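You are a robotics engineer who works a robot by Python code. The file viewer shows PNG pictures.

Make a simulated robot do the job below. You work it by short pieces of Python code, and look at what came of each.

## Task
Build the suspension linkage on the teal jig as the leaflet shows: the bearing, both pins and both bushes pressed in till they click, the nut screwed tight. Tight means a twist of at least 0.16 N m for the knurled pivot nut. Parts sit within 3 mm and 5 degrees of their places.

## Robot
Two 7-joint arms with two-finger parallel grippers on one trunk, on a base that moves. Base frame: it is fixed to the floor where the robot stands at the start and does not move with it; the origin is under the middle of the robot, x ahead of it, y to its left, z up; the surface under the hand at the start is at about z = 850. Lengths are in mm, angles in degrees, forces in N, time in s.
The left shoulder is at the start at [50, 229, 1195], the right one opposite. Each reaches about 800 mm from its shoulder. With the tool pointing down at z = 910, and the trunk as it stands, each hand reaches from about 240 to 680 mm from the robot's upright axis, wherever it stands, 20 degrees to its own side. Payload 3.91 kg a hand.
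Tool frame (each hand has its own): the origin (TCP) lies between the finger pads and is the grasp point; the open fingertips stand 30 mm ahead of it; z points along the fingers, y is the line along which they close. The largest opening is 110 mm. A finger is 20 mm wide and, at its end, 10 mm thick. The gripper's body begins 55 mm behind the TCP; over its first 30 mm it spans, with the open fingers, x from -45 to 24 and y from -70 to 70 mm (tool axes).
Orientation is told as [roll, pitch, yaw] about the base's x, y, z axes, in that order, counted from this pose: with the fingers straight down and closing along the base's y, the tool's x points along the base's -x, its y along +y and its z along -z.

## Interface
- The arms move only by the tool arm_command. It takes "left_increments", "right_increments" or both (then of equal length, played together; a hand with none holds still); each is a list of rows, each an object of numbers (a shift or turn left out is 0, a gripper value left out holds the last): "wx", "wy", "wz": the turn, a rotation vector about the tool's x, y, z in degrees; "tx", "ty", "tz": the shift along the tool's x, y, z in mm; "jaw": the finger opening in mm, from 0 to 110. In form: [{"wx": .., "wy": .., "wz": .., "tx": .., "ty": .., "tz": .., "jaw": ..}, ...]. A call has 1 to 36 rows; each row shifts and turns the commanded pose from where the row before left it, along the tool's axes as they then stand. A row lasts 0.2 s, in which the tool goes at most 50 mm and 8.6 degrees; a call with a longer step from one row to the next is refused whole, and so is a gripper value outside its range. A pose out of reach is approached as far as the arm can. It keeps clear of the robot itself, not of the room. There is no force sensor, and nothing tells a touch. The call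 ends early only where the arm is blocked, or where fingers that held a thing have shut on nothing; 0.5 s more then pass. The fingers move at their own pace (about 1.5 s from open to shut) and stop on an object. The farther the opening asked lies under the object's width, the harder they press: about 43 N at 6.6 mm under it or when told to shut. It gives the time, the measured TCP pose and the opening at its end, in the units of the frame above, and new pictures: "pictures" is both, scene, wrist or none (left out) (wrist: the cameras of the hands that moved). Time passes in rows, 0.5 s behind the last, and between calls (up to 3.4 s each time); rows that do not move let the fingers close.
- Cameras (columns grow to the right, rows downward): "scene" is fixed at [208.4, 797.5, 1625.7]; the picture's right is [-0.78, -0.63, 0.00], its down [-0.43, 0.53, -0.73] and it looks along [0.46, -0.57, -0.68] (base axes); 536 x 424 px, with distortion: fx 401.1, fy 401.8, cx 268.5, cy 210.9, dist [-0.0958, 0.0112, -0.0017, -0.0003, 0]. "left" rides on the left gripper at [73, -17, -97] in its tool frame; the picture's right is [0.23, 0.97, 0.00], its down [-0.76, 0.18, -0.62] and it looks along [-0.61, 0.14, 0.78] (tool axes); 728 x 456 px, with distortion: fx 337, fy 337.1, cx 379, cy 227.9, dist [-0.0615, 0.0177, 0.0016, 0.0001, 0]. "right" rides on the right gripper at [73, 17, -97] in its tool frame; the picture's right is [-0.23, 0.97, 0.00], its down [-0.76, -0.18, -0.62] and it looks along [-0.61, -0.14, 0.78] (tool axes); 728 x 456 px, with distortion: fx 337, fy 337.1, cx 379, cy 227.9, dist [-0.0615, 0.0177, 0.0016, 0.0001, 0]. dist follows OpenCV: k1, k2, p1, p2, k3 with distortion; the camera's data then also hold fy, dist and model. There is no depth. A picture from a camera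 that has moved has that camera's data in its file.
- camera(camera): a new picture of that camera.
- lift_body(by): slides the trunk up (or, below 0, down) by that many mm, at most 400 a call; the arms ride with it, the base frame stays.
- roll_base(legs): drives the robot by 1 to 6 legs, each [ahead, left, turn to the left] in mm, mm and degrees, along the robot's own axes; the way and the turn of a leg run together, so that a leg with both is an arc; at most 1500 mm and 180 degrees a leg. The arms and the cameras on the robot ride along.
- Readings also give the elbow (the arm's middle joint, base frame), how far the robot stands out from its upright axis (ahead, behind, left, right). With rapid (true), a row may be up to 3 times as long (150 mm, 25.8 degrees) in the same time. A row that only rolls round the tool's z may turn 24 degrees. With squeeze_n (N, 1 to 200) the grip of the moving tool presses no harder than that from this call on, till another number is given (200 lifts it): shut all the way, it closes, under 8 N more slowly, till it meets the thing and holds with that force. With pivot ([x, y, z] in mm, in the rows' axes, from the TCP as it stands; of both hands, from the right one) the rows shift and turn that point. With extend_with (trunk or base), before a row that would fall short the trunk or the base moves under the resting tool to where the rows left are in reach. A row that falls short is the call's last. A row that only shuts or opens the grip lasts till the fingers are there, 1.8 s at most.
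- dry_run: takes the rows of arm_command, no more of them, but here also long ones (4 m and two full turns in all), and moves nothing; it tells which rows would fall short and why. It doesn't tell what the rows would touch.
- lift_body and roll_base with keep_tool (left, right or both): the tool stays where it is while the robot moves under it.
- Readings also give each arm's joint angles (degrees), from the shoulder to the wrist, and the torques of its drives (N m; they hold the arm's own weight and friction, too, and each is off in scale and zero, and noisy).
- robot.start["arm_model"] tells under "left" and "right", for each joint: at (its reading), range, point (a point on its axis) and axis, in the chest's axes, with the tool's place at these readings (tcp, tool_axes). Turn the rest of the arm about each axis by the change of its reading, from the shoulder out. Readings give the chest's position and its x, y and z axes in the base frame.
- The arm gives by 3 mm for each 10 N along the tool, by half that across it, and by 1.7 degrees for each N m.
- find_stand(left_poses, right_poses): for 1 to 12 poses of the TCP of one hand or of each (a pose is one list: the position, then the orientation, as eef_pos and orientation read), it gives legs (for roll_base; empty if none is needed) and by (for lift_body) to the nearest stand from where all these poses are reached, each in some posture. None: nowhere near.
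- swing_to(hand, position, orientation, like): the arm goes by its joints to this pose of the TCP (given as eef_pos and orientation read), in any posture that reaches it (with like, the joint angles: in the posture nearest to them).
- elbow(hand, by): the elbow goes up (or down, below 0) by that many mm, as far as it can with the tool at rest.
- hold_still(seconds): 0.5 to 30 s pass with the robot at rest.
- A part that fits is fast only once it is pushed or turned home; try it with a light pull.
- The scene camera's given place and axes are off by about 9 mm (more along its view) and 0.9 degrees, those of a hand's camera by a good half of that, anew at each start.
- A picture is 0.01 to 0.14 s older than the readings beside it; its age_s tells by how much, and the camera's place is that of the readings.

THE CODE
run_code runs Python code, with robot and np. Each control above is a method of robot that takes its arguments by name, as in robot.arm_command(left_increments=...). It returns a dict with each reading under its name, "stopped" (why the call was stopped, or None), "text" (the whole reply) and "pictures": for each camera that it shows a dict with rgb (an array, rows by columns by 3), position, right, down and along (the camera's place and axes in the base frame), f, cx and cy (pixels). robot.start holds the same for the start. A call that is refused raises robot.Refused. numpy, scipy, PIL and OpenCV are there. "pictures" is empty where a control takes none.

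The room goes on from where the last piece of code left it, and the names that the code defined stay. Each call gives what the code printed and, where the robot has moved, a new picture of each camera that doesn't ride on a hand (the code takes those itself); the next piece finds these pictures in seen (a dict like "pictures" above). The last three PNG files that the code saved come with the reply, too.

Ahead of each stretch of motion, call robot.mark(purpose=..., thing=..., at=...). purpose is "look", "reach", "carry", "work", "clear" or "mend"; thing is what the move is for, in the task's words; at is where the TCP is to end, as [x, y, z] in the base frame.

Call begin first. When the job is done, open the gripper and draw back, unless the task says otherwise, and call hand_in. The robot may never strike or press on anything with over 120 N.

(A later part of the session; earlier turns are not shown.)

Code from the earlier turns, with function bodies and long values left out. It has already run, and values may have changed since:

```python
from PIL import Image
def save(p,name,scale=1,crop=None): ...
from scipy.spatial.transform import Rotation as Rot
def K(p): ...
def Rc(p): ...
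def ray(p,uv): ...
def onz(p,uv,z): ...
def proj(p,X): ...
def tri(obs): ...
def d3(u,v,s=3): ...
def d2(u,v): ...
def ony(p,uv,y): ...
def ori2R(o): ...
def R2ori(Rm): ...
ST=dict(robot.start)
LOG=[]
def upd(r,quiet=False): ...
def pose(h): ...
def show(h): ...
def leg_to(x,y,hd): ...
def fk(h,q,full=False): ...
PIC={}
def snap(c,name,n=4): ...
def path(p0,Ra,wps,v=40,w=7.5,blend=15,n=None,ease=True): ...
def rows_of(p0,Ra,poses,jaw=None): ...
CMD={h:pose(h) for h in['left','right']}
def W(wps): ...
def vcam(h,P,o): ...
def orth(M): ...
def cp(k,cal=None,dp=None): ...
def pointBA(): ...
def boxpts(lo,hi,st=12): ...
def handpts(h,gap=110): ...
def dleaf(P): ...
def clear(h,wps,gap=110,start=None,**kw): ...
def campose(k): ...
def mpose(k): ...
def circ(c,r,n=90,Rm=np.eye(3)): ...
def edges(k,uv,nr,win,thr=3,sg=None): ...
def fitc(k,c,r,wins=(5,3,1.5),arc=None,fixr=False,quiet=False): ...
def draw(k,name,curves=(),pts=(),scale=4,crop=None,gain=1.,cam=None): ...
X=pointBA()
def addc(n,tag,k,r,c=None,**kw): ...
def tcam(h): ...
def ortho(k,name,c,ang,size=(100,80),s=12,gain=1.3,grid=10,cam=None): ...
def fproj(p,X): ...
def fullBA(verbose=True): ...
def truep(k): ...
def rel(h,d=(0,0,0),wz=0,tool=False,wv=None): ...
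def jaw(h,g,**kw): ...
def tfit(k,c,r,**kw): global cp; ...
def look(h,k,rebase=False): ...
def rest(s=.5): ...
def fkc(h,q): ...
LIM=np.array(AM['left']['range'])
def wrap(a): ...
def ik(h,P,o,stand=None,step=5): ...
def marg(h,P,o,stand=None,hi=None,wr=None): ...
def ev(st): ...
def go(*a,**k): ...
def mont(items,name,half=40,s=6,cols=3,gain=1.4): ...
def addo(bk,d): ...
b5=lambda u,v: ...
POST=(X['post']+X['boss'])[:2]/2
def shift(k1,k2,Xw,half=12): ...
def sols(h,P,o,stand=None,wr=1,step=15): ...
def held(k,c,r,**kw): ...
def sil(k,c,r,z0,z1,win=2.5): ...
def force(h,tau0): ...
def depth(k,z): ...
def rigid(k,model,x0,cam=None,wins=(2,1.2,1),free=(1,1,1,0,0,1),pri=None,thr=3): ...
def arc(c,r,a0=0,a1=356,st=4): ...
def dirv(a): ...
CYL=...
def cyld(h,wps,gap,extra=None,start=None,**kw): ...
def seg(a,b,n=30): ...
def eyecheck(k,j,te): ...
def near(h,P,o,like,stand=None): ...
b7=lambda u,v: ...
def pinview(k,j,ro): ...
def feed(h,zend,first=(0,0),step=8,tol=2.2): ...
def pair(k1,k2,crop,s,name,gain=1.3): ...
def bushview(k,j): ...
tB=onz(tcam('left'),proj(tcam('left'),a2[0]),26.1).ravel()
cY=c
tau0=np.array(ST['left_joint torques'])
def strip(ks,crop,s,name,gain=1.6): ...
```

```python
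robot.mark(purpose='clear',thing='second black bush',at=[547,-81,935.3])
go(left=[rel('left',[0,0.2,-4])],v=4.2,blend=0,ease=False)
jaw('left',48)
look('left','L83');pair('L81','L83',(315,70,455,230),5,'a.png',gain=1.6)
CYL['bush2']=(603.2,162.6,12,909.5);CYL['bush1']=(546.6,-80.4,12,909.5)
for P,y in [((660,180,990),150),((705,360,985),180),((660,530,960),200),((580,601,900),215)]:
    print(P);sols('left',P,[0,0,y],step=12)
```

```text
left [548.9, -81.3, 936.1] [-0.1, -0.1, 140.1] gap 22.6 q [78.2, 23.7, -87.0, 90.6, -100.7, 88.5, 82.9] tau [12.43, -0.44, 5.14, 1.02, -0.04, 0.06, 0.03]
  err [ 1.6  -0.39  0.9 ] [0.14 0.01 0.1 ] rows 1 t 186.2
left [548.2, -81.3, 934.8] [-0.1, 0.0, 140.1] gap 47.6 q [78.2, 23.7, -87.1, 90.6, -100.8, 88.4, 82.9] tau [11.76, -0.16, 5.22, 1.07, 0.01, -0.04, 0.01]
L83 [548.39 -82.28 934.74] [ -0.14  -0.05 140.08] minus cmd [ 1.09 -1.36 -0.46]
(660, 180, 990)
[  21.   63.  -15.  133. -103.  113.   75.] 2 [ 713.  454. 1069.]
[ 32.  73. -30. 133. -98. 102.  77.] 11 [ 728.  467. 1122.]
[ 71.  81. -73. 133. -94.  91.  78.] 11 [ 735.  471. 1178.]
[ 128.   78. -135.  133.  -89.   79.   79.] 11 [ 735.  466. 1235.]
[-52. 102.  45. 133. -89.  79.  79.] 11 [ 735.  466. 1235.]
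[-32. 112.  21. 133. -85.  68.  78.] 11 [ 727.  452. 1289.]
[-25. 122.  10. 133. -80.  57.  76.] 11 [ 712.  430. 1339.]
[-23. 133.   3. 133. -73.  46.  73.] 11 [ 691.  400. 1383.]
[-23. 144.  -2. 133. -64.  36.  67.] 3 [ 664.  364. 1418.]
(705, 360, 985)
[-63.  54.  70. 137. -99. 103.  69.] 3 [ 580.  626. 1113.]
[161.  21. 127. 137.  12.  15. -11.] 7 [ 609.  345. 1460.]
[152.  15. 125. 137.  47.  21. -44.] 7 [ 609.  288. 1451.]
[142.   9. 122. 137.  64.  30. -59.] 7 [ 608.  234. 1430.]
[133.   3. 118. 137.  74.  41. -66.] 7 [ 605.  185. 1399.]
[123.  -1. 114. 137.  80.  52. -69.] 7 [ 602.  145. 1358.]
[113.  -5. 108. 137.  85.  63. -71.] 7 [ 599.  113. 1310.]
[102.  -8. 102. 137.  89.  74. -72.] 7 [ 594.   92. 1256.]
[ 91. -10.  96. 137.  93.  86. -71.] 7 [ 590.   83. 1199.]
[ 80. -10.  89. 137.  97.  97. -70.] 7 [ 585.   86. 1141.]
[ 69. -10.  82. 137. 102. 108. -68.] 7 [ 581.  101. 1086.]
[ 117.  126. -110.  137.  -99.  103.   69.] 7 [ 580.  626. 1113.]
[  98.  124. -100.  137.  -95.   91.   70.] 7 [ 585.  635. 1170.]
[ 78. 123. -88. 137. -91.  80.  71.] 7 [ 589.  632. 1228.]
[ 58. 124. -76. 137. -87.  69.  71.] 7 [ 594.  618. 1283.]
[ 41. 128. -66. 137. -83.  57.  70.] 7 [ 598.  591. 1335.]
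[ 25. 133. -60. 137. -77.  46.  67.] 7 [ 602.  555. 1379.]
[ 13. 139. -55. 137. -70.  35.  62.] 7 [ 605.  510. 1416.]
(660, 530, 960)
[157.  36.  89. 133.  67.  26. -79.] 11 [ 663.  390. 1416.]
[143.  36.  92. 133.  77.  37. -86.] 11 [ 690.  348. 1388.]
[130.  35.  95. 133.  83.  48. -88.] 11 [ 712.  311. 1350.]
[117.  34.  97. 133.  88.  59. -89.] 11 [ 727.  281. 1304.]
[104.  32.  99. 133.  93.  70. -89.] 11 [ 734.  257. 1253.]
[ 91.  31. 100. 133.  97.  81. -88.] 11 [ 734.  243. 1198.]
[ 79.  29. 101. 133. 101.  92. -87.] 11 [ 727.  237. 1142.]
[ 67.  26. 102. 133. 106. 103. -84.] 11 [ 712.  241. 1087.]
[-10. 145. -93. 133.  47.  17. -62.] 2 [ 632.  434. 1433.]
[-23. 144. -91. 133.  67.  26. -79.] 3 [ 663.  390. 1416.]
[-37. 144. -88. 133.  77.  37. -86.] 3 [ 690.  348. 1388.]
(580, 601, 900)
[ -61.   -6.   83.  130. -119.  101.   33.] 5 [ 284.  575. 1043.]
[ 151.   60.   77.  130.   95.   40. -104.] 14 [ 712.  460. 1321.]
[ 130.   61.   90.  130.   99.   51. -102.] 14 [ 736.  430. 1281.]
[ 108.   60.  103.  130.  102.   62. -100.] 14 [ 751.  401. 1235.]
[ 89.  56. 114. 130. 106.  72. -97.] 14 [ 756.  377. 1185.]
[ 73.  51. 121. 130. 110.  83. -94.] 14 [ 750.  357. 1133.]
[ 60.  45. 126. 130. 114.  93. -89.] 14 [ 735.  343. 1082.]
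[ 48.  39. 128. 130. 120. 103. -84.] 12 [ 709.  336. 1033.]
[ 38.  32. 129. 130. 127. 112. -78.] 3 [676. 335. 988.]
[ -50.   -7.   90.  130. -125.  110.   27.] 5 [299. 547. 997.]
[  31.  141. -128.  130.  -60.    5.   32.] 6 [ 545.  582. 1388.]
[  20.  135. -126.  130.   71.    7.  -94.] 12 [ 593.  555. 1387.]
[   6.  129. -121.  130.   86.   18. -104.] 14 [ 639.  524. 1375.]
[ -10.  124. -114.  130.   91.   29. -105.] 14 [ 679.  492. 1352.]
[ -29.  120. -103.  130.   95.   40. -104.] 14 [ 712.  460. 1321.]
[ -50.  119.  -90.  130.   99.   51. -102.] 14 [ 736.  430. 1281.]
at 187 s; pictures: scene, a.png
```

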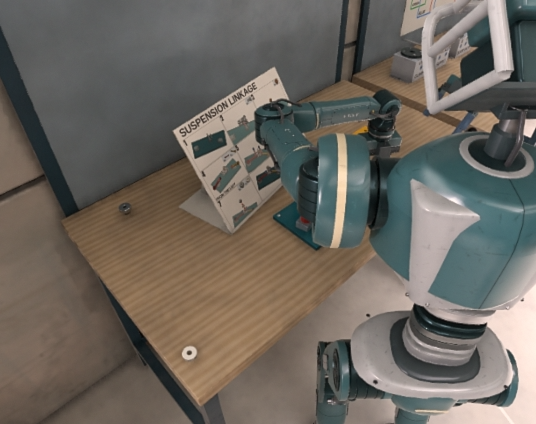

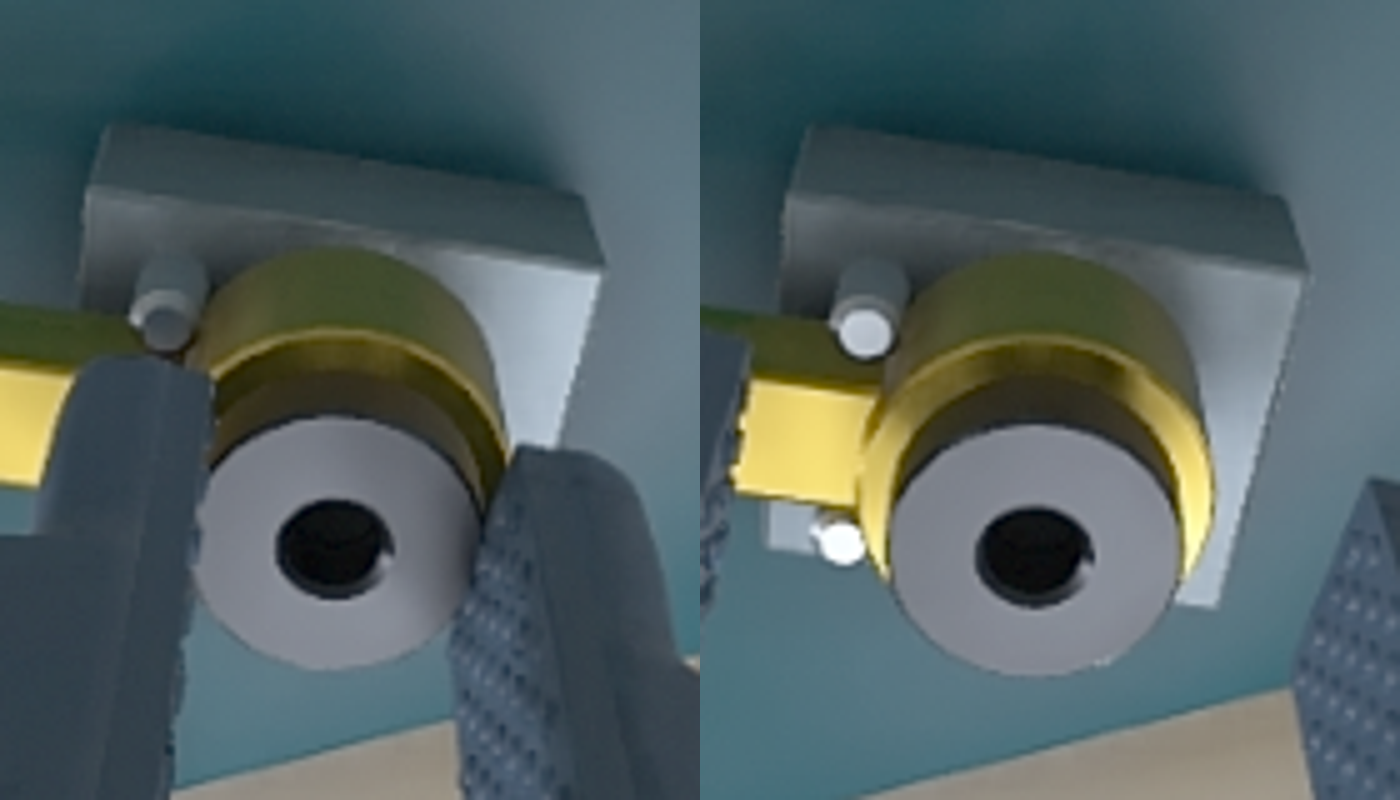

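```python
b=ST['robot x, y, heading'];print(b,ST['right_joint angles'],ST['right_elbow'])
for hd in(-56,-43,-30,-17,-6):
    q,E=ik('right',*CMD['right'],(b[0],b[1],hd,1194.5));m=np.minimum(q-LIM[:,0],LIM[:,1]-q).min(1);ok=(q[:,5]<0)&(q[:,2]<0)&(abs(E[:,2]-1170)<25)&(m>0)
    print(hd,[(np.round(a).tolist(),round(c)) for a,c in zip(q[ok],m[ok])][:3])
for hd in(-20,-12,-4):
    print(hd);sols('left',(580,601,885),[0,0,160],stand=(b[0],b[1],hd,1194.5),step=12)
print(sorted(set(tuple(np.round(np.array(l['robot x, y, heading'])/5)*5) for l in LOG)))
```

```text
[226.0, 271.9, -56.1] [82.9, 24.4, -70.9, 55.5, 107.4, -97.1, -83.9] [135.1, -198.3, 1167.6]
-56 [([79.0, 22.0, -62.0, 55.0, 100.0, -101.0, -83.0], 14), ([81.0, 23.0, -67.0, 55.0, 104.0, -99.0, -83.0], 16), ([84.0, 24.0, -72.0, 55.0, 108.0, -97.0, -84.0], 18)]
-43 [([76.0, 47.0, -63.0, 75.0, 108.0, -96.0, -75.0], 19), ([80.0, 48.0, -70.0, 75.0, 112.0, -93.0, -76.0], 22), ([84.0, 49.0, -78.0, 75.0, 115.0, -90.0, -78.0], 25)]
-30 [([68.0, 71.0, -59.0, 88.0, 113.0, -91.0, -73.0], 24), ([78.0, 72.0, -72.0, 88.0, 117.0, -88.0, -74.0], 27), ([89.0, 73.0, -86.0, 88.0, 120.0, -85.0, -76.0], 30)]
-17 [([146.0, 98.0, -137.0, 98.0, 115.0, -91.0, -73.0], 10), ([123.0, 96.0, -117.0, 98.0, 118.0, -88.0, -75.0], 27)]
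-6 [([106.0, 114.0, -96.0, 102.0, 117.0, -93.0, -76.0], 22), ([97.0, 114.0, -91.0, 102.0, 120.0, -89.0, -78.0], 26)]
-20
[ -36.   41.   37.  131. -126.  106.    5.] 9 [ 310.  710. 1002.]
[ -46.   49.   38.  131. -120.   97.   11.] 13 [ 316.  742. 1049.]
[ -57.   58.   42.  131. -115.   87.   17.] 9 [ 329.  765. 1098.]
[162.  54. 140. 131. -99.  23.  39.] 7 [ 503.  691. 1352.]
[ 151.   46.  143.  131. -101.   13.   45.] 4 [ 536.  649. 1369.]
[ 143.   37.  143.  131. -141.    2.   91.] 4 [ 567.  602. 1375.]
[ 135.   29.  142.  131.  102.   10. -148.] 5 [ 593.  552. 1371.]
[ 128.   20.  140.  131.   99.   21. -140.] 7 [ 614.  502. 1357.]
[ 120.   12.  137.  131.  100.   32. -136.] 10 [ 629.  454. 1332.]
[ 112.    5.  132.  131.  102.   42. -132.] 13 [ 637.  409. 1299.]
[ 104.   -2.  127.  131.  104.   53. -129.] 13 [ 638.  370. 1259.]
[  95.   -8.  121.  131.  107.   64. -125.] 13 [ 632.  339. 1212.]
[  86.  -13.  114.  131.  110.   74. -122.] 10 [ 619.  316. 1162.]
[  75.  -17.  106.  131.  114.   85. -117.] 6 [ 600.  303. 1111.]
[  64.  -19.   97.  131.  119.   95. -112.] 4 [ 575.  301. 1061.]
[  53.  -20.   88.  131.  124.  104. -106.] 3 [ 546.  309. 1014.]
[ 41. -18.  79. 131. 131. 113. -99.] 2 [513. 327. 971.]
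[ 144.  139. -143.  131. -126.  106.    5.] 4 [ 310.  710. 1002.]
[ 134.  131. -142.  131. -120.   97.   11.] 5 [ 316.  742. 1049.]
[ 123.  122. -138.  131. -115.   87.   17.] 9 [ 329.  765. 1098.]
[ 106.  115. -129.  131. -111.   77.   21.] 13 [ 348.  777. 1150.]
[  82.  109. -111.  131. -108.   67.   25.] 13 [ 373.  780. 1200.]
[  48.  108.  -84.  131. -105.   56.   28.] 13 [ 402.  772. 1247.]
[  17.  111.  -60.  131. -102.   45.   32.] 13 [ 435.  754. 1289.]
[  -4.  118.  -47.  131. -100.   34.   35.] 13 [ 469.  726. 1325.]
[-18. 126. -40. 131. -99.  23.  39.] 13 [ 503.  691. 1352.]
[ -29.  134.  -37.  131. -101.   13.   45.] 13 [ 536.  649. 1369.]
[ -37.  143.  -37.  131. -141.    2.   91.] 4 [ 567.  602. 1375.]
-12
[ -19.   44.   20.  127. -129.  111.    6.] 4 [316. 711. 981.]
[ -24.   54.   18.  127. -122.  102.   12.] 13 [ 321.  745. 1024.]
[ -31.   64.   18.  127. -117.   92.   18.] 17 [ 332.  771. 1072.]
[ -41.   74.   22.  127. -112.   82.   22.] 17 [ 348.  787. 1122.]
[ 116.   -3.  140.  127.   96.   37. -123.] 7 [ 601.  424. 1317.]
[ 109.  -10.  134.  127.   99.   47. -121.] 13 [ 603.  383. 1281.]
[ 100.  -17.  126.  127.  103.   58. -119.] 6 [ 598.  349. 1238.]
[ 110.   97. -135.  127. -108.   72.   26.] 12 [ 369.  792. 1173.]
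[  14.   97.  -45.  127. -104.   62.   29.] 17 [ 395.  786. 1222.]
[ -15.  106.  -22.  127. -100.   51.   32.] 17 [ 423.  771. 1267.]
[-25. 116. -18. 127. -97.  40.  34.] 17 [ 452.  745. 1306.]
[-31. 126. -18. 127. -93.  29.  36.] 17 [ 482.  711. 1337.]
[-37. 136. -20. 127. -89.  18.  37.] 11 [ 511.  669. 1360.]
-4
[  -2.   53.   -3.  122. -124.  105.   12.] 10 [ 323.  742. 1006.]
[   1.   63.  -11.  122. -118.   96.   18.] 19 [ 332.  770. 1051.]
[   9.   73.  -25.  122. -112.   87.   22.] 22 [ 346.  788. 1100.]
[  41.   81.  -62.  122. -107.   77.   26.] 22 [ 364.  796. 1150.]
[ 105.   79. -131.  122. -103.   66.   29.] 16 [ 385.  793. 1200.]
[ 113.  -17.  140.  122.   93.   43. -112.] 6 [ 568.  398. 1296.]
[-52. 109.  21. 122. -98.  56.  31.] 14 [ 409.  780. 1246.]
[-46. 119.   9. 122. -94.  45.  32.] 20 [ 435.  757. 1287.]
[-44. 130.   1. 122. -88.  35.  33.] 17 [ 461.  724. 1322.]
[-45. 140.  -5. 122. -81.  24.  31.] 7 [ 486.  685. 1348.]
[(np.float64(130.0), np.float64(30.0), np.float64(-50.0)), (np.float64(175.0), np.float64(215.0), np.float64(-55.0)), (np.float64(185.0), np.float64(255.0), np.float64(-35.0)), (np.float64(225.0), np.float64(270.0), np.float64(-55.0))]
at 187 s; pictures: none, as the robot has not moved
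```

```python
wp=[rel('left',[0,0,70])]
b=np.array(ST['robot x, y, heading'])
def ride(PQ,a,b=b):
    Rz=Rot.from_euler('z',a,degrees=True).as_matrix();c=np.r_[b[:2],0];return (c+Rz@(PQ[0]-c),Rz@PQ[1])
sw=wp+[ride(wp[0],a) for a in(10,20,30,40)]
cyld('left',sw,48);clear('left',sw,48)
robot.mark(purpose='clear',thing='second black bush',at=[547,-81,1005])
go(left=wp)
robot.mark(purpose='reach',thing='white washer',at=[float(x) for x in sw[-1][0]])
r=upd(robot.roll_base(legs=[[0,0,40]],keep_tool='right'));show('left');show('right');print(ST['robot x, y, heading'],ST['left_elbow'],ST['right_elbow'],ST['chest position'])
look('left','L84');look('right','R38')
CMD['left']=mpose('L84');CMD['right']=mpose('R38')
```

```text
{'post': 36.7, 'hub': 59.0, 'R': 67.9, 'Y': 37.0, 'D': 67.8, 'redB': 91.2, 'yelB': 9.5, 'pin1': 55.0, 'pin2': 38.8, 'bush2': 87.3, 'bush1': 12.0}
leaflet 65 other hand 117 zmin 908.0
left [545.7, -80.3, 1005.9] [-0.1, -0.1, 140.1] gap 47.6 q [84.4, 23.8, -82.7, 92.4, -94.9, 95.4, 84.1] tau [12.53, -0.05, 5.28, 0.91, 0.09, 0.17, 0.0]
  err [-1.6   0.61  0.7 ] [0.14 0.01 0.1 ] rows 4 t 188.3
left [699.4, 212.0, 1005.7] [0.0, -0.1, -179.3] gap 47.6 q [84.5, 23.9, -82.7, 92.5, -94.8, 95.4, 84.1] tau [12.05, -0.23, 5.35, 0.25, 0.03, 0.04, -0.02]
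right [444.5, -262.4, 1049.0] [-0.3, -31.4, 62.2] gap 109.8 q [63.2, 98.6, -64.0, 98.5, 124.6, -82.0, -79.3] tau [5.32, 6.33, 6.67, 0.29, 0.27, 0.05, -0.01]
[227.9, 271.2, -15.7] [645.6, 504.8, 1167.8] [110.9, -254.7, 1216.5] [228.5, 271.0, 1195.6]
L84 [ 698.92  210.41 1005.8 ] [  -0.01   -0.09 -179.34] minus cmd [151.62 291.32   0.6 ]
R38 [ 443.91 -263.07 1049.69] [ -0.3  -31.47  62.18] minus cmd [4.04 0.87 0.7 ]
at 194 s; pictures: scene
```

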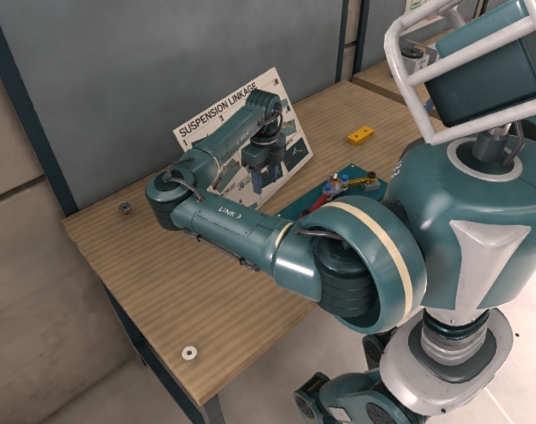

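```python
wp=[((640,420,975),[0,0,170]),((580.3,601.4,935),[0,0,155]),((580.3,601.4,902),[0,0,155])]
clear('left',wp,48,blend=25);go(left=wp,blend=25,dry=True)
```

```text
leaflet 66 other hand 433 zmin 872.0
13 rows every row is in reach
at 194 s; pictures: scene
```

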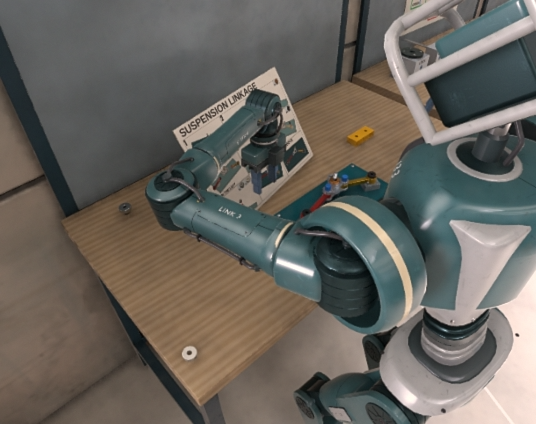

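```python
robot.mark(purpose='reach',thing='white washer',at=[580.3,601.4,882.5])
go(left=wp,blend=25);print(ST['left_elbow'])
look('left','L85')
a=fitc('L85',X['washer'],14.6,wins=(4,2,1.2));b_=fitc('L85',a[0],5.8,wins=(3,1.5,1))
draw('L85','a.png',pts=[a[2],b_[2]],crop=(305,50,465,210),scale=6,gain=1.0)
```

```text
left [580.5, 602.2, 902.3] [-0.1, 0.1, 155.0] gap 47.6 q [67.1, 102.5, -93.9, 130.5, -104.2, 67.0, 21.3] tau [1.97, 4.4, 4.12, 1.59, 0.02, 0.1, 0.02]
  err [0.2 0.8 0.3] [ 0.05 -0.13  0.  ] rows 13 t 197.5
[374.9, 786.7, 1214.3]
L85 [580.95 602.54 902.24] [ -0.16   0.11 154.97] minus cmd [0.65 1.14 0.24]
L85 c [580.8  601.74 858.53] r 14.97 n 80 rms 0.10
L85 c [580.95 601.53 858.53] r 5.42 n 89 rms 0.07
at 197 s; pictures: scene, a.png
```

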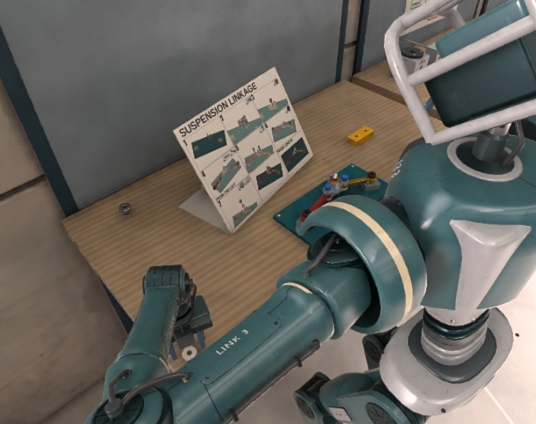

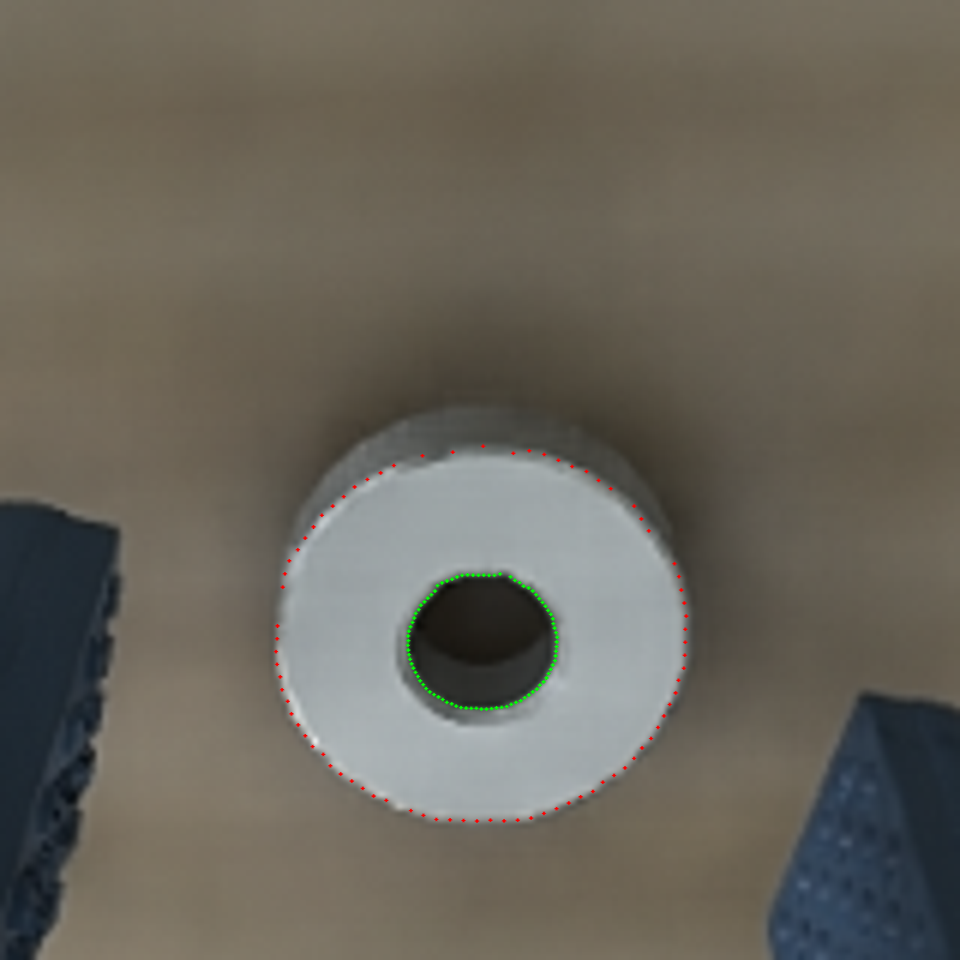

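```python
go(left=[rel('left',[-.1,-.7,-19.4])],v=8,blend=0,ease=False)
look('left','L86');P=truep('L86')[0]
a=fitc('L86',a[0],15,wins=(2,1.2,1));b_=fitc('L86',a[0],5.4,wins=(2,1.2,1))
if 881<P[2]<883.8 and np.linalg.norm((P-b_[0])[:2])<2:
    jaw('left',0)
    look('left','L87');P,Q=truep('L87');t=Q.T@(a[0]-P)
    a2=tfit('L87',t,5.4,wins=(3,1.5,1));a3=tfit('L87',a2[0],15,wins=(1.2,1,1))
    draw('L87','a.png',pts=[a2[2],a3[2]],crop=(325,80,445,220),scale=7,gain=1.,cam=tcam('left'))
```

```text
left [580.7, 602.7, 883.0] [-0.1, 0.0, 155.1] gap 47.6 q [65.2, 100.6, -95.9, 129.0, -106.7, 63.9, 22.5] tau [2.22, 5.41, 4.03, 1.38, 0.0, -0.14, -0.02]
  err [0.5 2.  0.4] [ 0.09 -0.04  0.1 ] rows 3 t 198.5
L86 [580.61 602.28 882.33] [ -0.12  -0.   155.09] minus cmd [ 0.41  1.58 -0.27]
L86 c [580.84 601.5  858.53] r 14.55 n 71 rms 0.10
L86 c [581.42 601.43 858.53] r 5.40 n 89 rms 0.07
left [580.7, 602.8, 883.1] [-0.1, 0.1, 155.1] gap 28.5 q [65.2, 100.7, -95.9, 129.0, -106.7, 63.9, 22.5] tau [2.29, 5.15, 3.96, 1.43, 0.01, -0.05, -0.04]
L87 [580.62 602.33 882.38] [ -0.12   0.05 155.09] minus cmd [ 0.42  1.63 -0.22]
L87 c [ 0.62  0.15 23.85] r 5.98 n 61 rms 0.10
L87 c [ 0.53  0.19 23.85] r 14.83 n 48 rms 0.11
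at 199 s; pictures: scene, a.png
```

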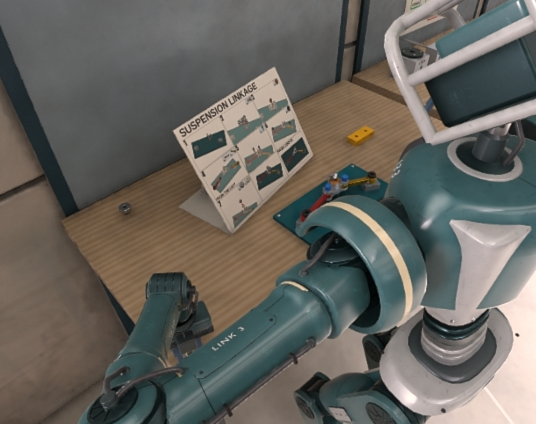

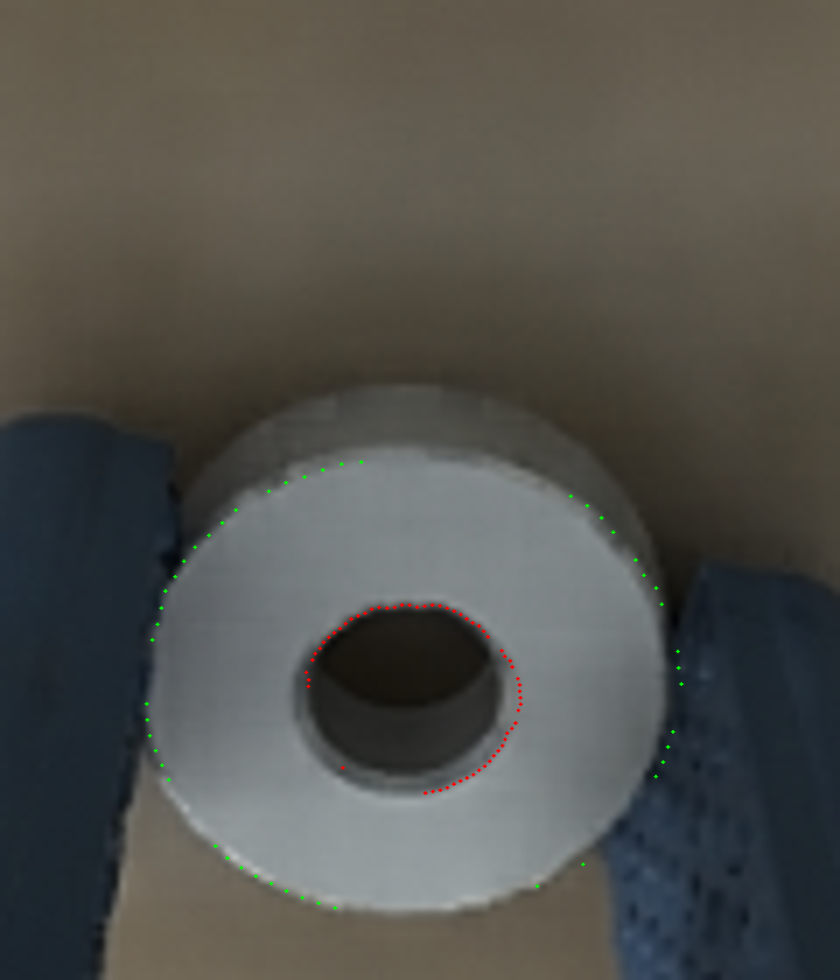

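```python
b=np.array(ST['robot x, y, heading'])
fin=(np.array([POST[0],POST[1],995.]),ori2R([0,0,78]))
pre=ride(fin,42,b);print(pre[0],R2ori(pre[1]))
wp=[rel('left',[0,0,35]),((632,480,965),[0,0,142]),pre]
sw=wp+[ride(fin,a,b) for a in(30,20,10,0)]
cyld('left',sw,29);clear('left',sw,29)
robot.mark(purpose='carry',thing='white washer',at=[float(POST[0]),float(POST[1]),946.])
go(left=wp,blend=20);print(ST['left_elbow'])
r=upd(robot.roll_base(legs=[[0,0,-42]],keep_tool='right'));show('left');show('right');print(ST['robot x, y, heading'],ST['left_elbow'],ST['right_elbow'],ST['chest position'])
look('left','L88');look('right','R39')
CMD['left']=mpose('L88');CMD['right']=mpose('R39')
save(PIC['L88'],'a.png',4,(240,0,520,240))
```

```text
[686.45 338.05 995.  ] [  0.   0. 120.]
{'post': 27.1, 'hub': 51.5, 'R': 57.5, 'Y': 60.3, 'D': 64.0, 'redB': 69.1, 'yelB': 103.7, 'pin1': 43.5, 'pin2': 47.0, 'bush2': 63.6, 'bush1': 102.4}
leaflet 75 other hand 199 zmin 857.1
left [687.9, 337.8, 994.7] [-0.2, -0.2, 119.8] gap 28.5 q [82.1, 47.4, -82.3, 111.2, -94.4, 94.0, 18.6] tau [9.74, 0.82, 5.11, 0.35, -0.01, -0.15, -0.05]
  err [ 1.45 -0.25 -0.3 ] [ 0.27 -0.07 -0.2 ] rows 10 t 201.8
[609.8, 626.8, 1167.3]
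left [615.4, 17.5, 994.3] [-0.1, -0.1, 78.2] gap 28.5 q [82.1, 47.5, -82.3, 111.2, -94.4, 93.9, 18.6] tau [9.88, 1.33, 5.4, 0.42, 0.05, -0.08, -0.04]
right [447.6, -261.8, 1050.0] [-0.1, -31.7, 62.3] gap 109.8 q [82.0, 19.7, -67.1, 51.5, 103.4, -99.6, -85.1] tau [17.39, 0.72, 5.0, 2.57, 0.24, -0.03, -0.04]
[224.3, 272.2, -57.3] [746.2, 285.6, 1163.6] [149.3, -192.6, 1163.1] [228.6, 271.1, 1195.3]
L88 [615.69  16.28 995.16] [-0.12 -0.19 78.21] minus cmd [ -70.77 -321.77    0.16]
R39 [ 447.36 -261.88 1049.78] [ -0.07 -31.68  62.25] minus cmd [3.45 1.19 0.09]
at 208 s; pictures: scene, a.png
```

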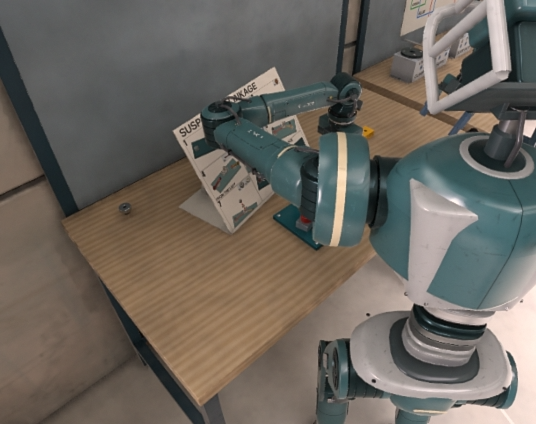

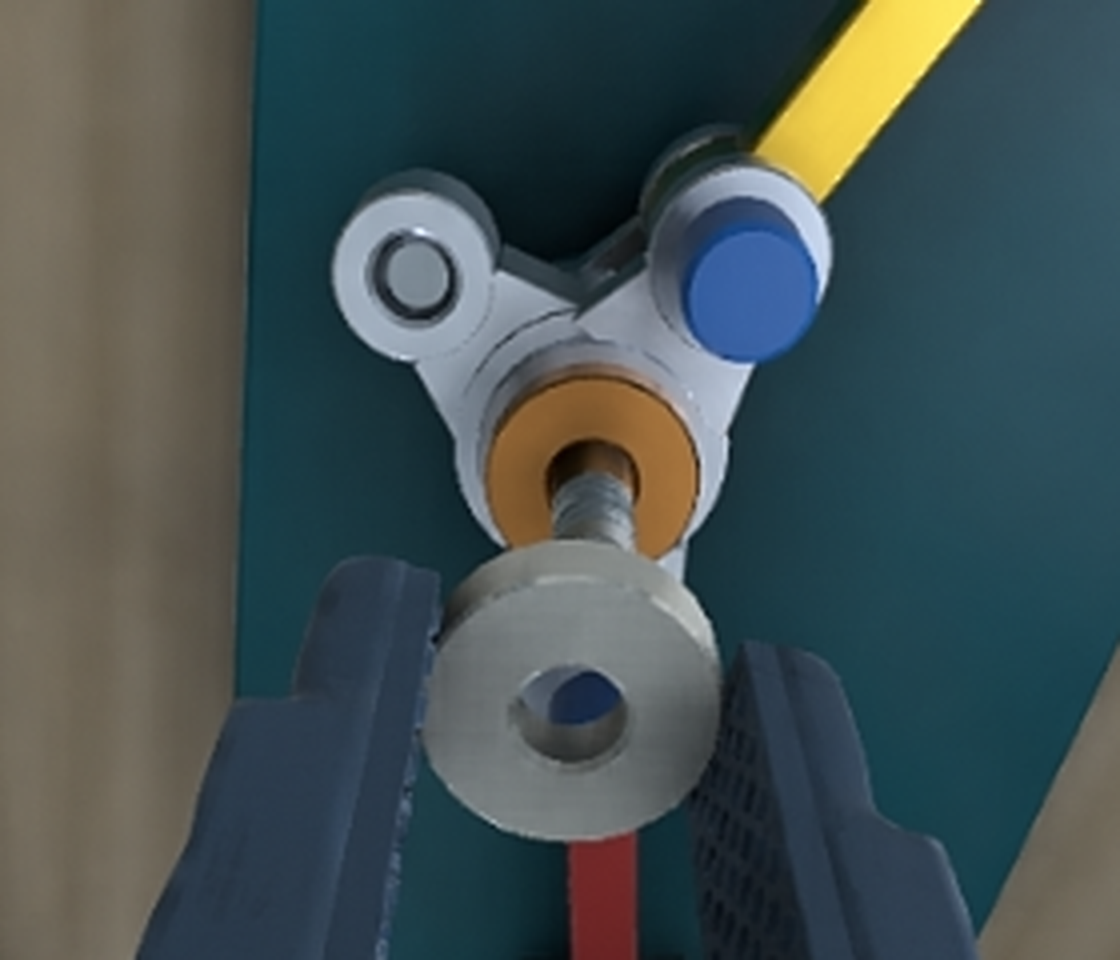

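```python
def washview(k,tW,crop=(335,80,435,215)):
    P,Q=truep(k);t=Q.T@(np.r_[POST[:2],913.4]-P)
    f=tfit(k,t,14,wins=(3,1.5,1),arc=(-110,90));w=tfit(k,tW,15,wins=(1.5,1,1),arc=(80,260));w2=tfit(k,tW+[0,0,7.5],15,wins=(1.5,1,1),arc=(-60,40),fixr=True);hh=tfit(k,tW,6.2,wins=(1,1,1))
    dz=Q.T@[0,0,1.]
    draw(k,'a.png',pts=[f[2],w[2],w2[2],hh[2]],curves=[circ(f[0],5),circ(f[0]+dz*24,5)],crop=crop,scale=8,gain=1.2,cam=tcam('left'))
    print('flange world',P+Q@f[0]);return P+Q@f[0]
tW=np.array([.5,-.2,23.85])
F=washview('L88',tW)
fitc('L88',X['dow'],3.7,wins=(2,1,1));fitc('L88',(595,-10.5,919),7.3,wins=(2,1.2,1));print(POST)
draw('L88','b.png',crop=(360,90,420,150),scale=16,gain=1.2)
```

```text
L88 c [ 2.15  2.3  81.76] r 14.18 n 45 rms 0.07
L88 c [ 0.37 -0.29 23.85] r 14.57 n 45 rms 0.08
L88 c [ 0.84 -0.28 31.35] r 15.00 n 25 rms 0.07
L88 c [ 0.59 -0.27 23.85] r 6.32 n 65 rms 0.09
flange world [613.22  14.9  913.4 ]
L88 c [636.5   -6.75 899.26] r 3.98 n 90 rms 0.04
L88 c [595.48 -10.48 919.  ] r 7.43 n 71 rms 0.15
[613.38  13.98]
at 208 s; pictures: a.png, b.png
```

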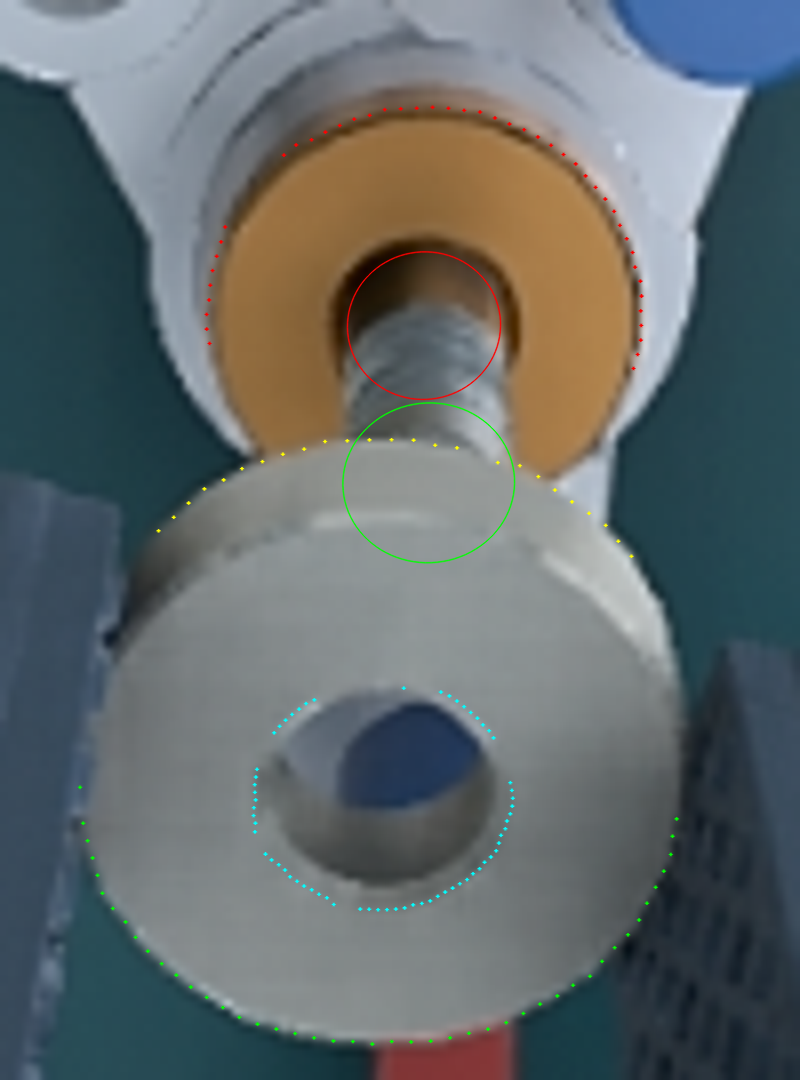

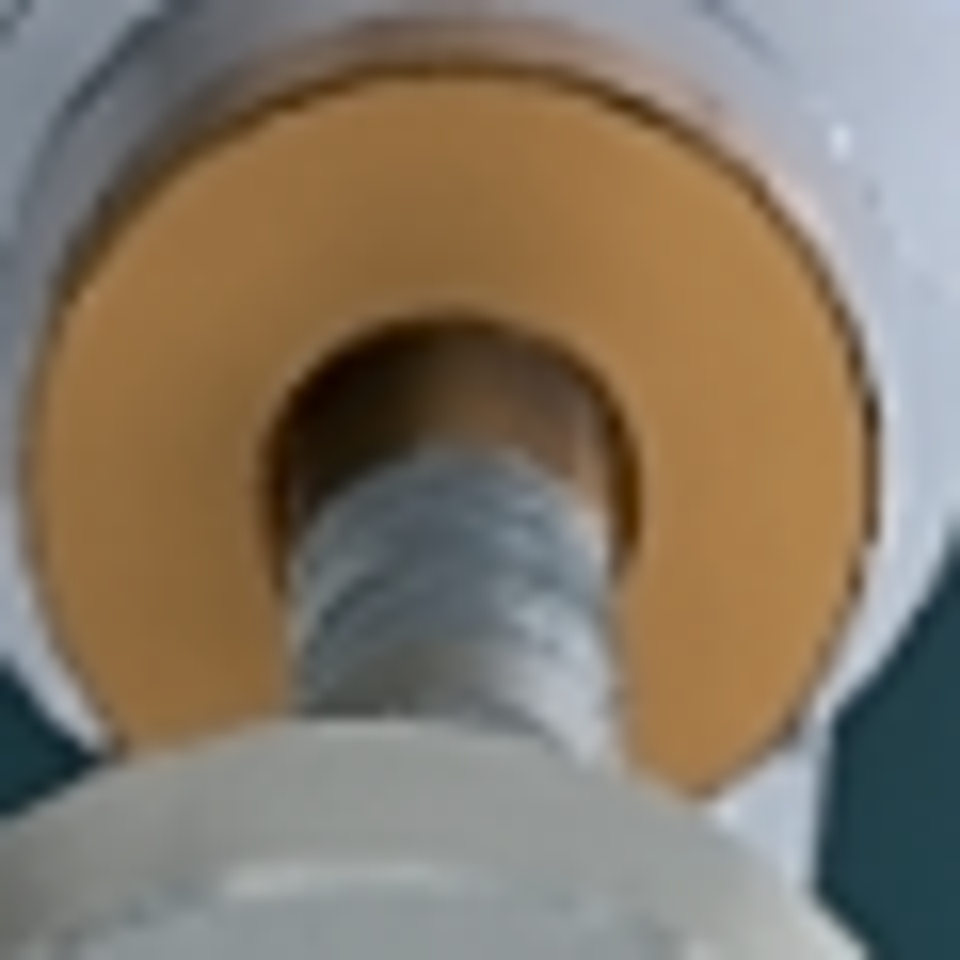

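```python
tW=np.array([.6,-.27,23.85]);P,Q=truep('L88')
d=np.array([613.2,14.6,0])-(P+Q@(tW+[0,0,8]));d[2]=973.3-P[2];print(d)
go(left=[rel('left',[d[0],d[1],d[2]*.6]),rel('left',d)],v=10,blend=3,ease=False);rest()
look('left','L89');look('right','R40');F=washview('L89',tW)
P,Q=truep('L89');print('washer world',P+Q@(tW+[0,0,8]))
fitc('L89',X['dow'],4,wins=(2,1,1));fitc('L89',(595,-10.5,919),7.3,wins=(2,1.2,1))
uv=proj(cp('R40'),np.r_[POST[:2],930]).ravel();cP=(int(uv[0])-35,int(uv[1])-35,int(uv[0])+35,int(uv[1])+35)
draw('R40','b.png',crop=cP,scale=12,gain=1.3)
```

```text
[ -2.72  -1.14 -21.87]
left [612.6, 14.4, 972.7] [-0.1, -0.1, 78.3] gap 28.5 q [79.8, 47.0, -83.6, 111.0, -97.1, 91.7, 18.9] tau [9.75, 0.36, 4.99, 0.55, 0.0, -0.09, 0.01]
  err [-0.37 -0.74 -0.59] [-0.09  0.03  0.09] rows 3 t 209.1
L89 [612.59  14.65 972.26] [-0.16 -0.12 78.25] minus cmd [-0.38 -0.49 -1.03]
R40 [ 447.27 -262.03 1049.7 ] [ -0.07 -31.69  62.25] minus cmd [-0.09 -0.15 -0.08]
L89 c [ 0.31 -0.9  58.87] r 14.15 n 43 rms 0.09
L89 c [ 0.41 -0.31 23.85] r 14.58 n 41 rms 0.09
L89 c [ 0.85 -0.29 31.35] r 15.00 n 26 rms 0.08
L89 c [ 0.36 -0.24 23.85] r 6.16 n 67 rms 0.10
flange world [613.6   14.26 913.4 ]
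washer world [612.85  14.06 940.41]
L89 c [636.76  -7.35 899.26] r 3.94 n 90 rms 0.05
L89 c [595.99 -10.98 919.  ] r 7.37 n 72 rms 0.12
at 210 s; pictures: scene, a.png, b.png
```

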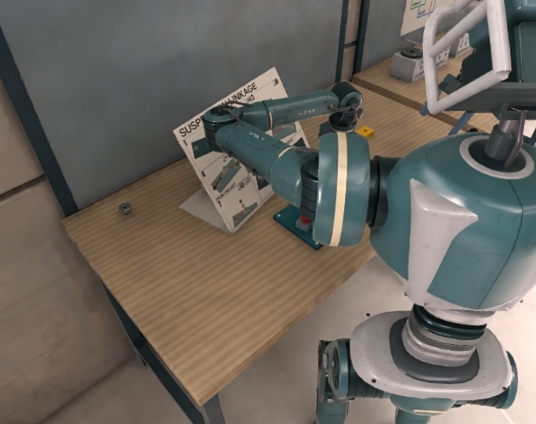

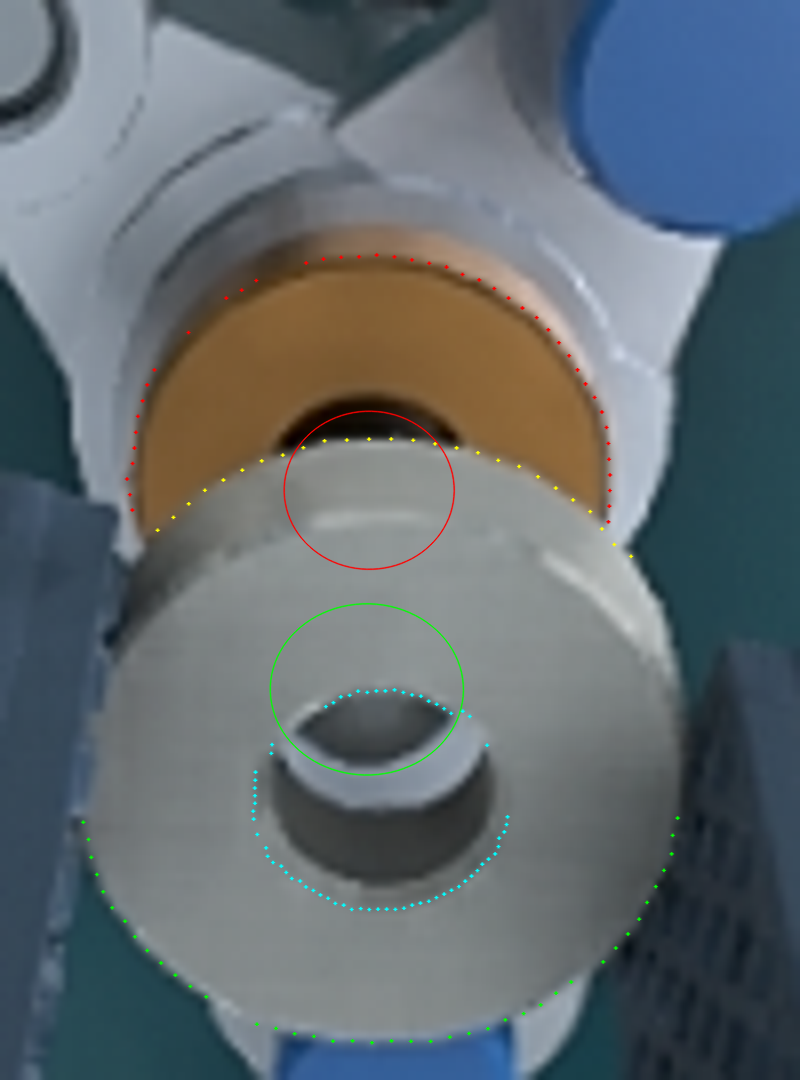

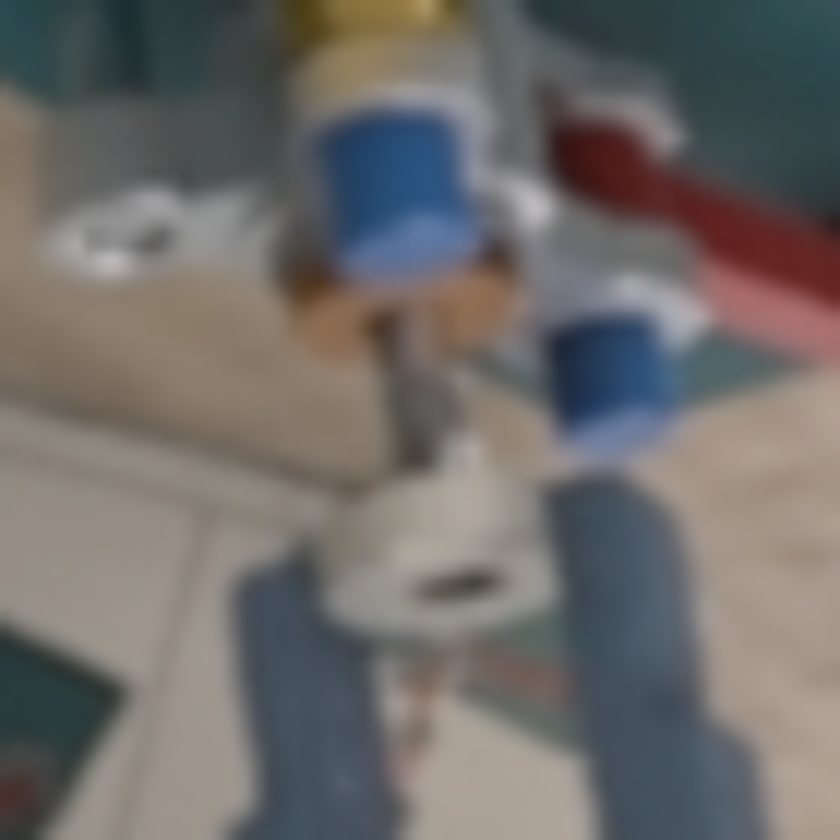

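```python
tau0=np.array(ST['left_joint torques'])
print(feed('left',945.3,first=(.65,.1),step=9.2,tol=2.6))
print(force('left',tau0))
look('left','L90');look('right','R41')
pair('L89','L90',(315,70,455,230),5,'a.png',gain=1.2);pair('R40','R41',cP,9,'b.png')
```

```text
left [613.5, 15.2, 963.5] [-0.1, -0.2, 78.3] gap 28.5 q [78.9, 46.9, -84.1, 110.6, -98.0, 90.9, 18.6] tau [9.87, 1.68, 4.9, 0.56, 0.04, -0.16, -0.06]
  err [-0.12 -0.04 -0.59] [0.01 0.01 0.09] rows 3 t 210.5
left [613.4, 15.1, 954.1] [-0.1, -0.1, 78.3] gap 28.5 q [77.9, 47.0, -84.6, 110.5, -99.1, 89.8, 18.6] tau [9.74, 1.02, 5.21, 0.67, 0.02, 0.01, -0.02]
  err [-0.22 -0.14 -0.79] [-0.09  0.03  0.09] rows 3 t 211.4
left [612.8, 14.4, 947.7] [-0.2, -0.1, 78.3] gap 28.5 q [77.1, 46.9, -85.0, 110.2, -99.9, 89.1, 18.5] tau [8.12, 0.62, 4.23, 0.64, -0.06, -0.21, -0.02]
  err [-0.82 -0.84  1.61] [-0.11 -0.06  0.09] rows 3 t 212.3
left [612.6, 13.4, 947.5] [-0.1, -0.1, 78.2] gap 28.5 q [77.0, 46.8, -85.0, 110.0, -99.9, 89.0, 18.3] tau [7.75, 0.39, 3.86, -0.22, -0.23, -0.53, -0.05]
  err [-1.02 -1.84  3.81] [-0.09  0.03 -0.01] rows 1 t 212.8
lag
False
[-1.29  3.46  8.07]
L90 [613.28  14.08 947.33] [-0.14 -0.13 78.19] minus cmd [-0.34 -1.16  3.64]
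R41 [ 446.51 -260.63 1050.69] [ -0.21 -31.65  62.26] minus cmd [-0.85  1.25  0.9 ]
at 213 s; pictures: scene, a.png, b.png
```

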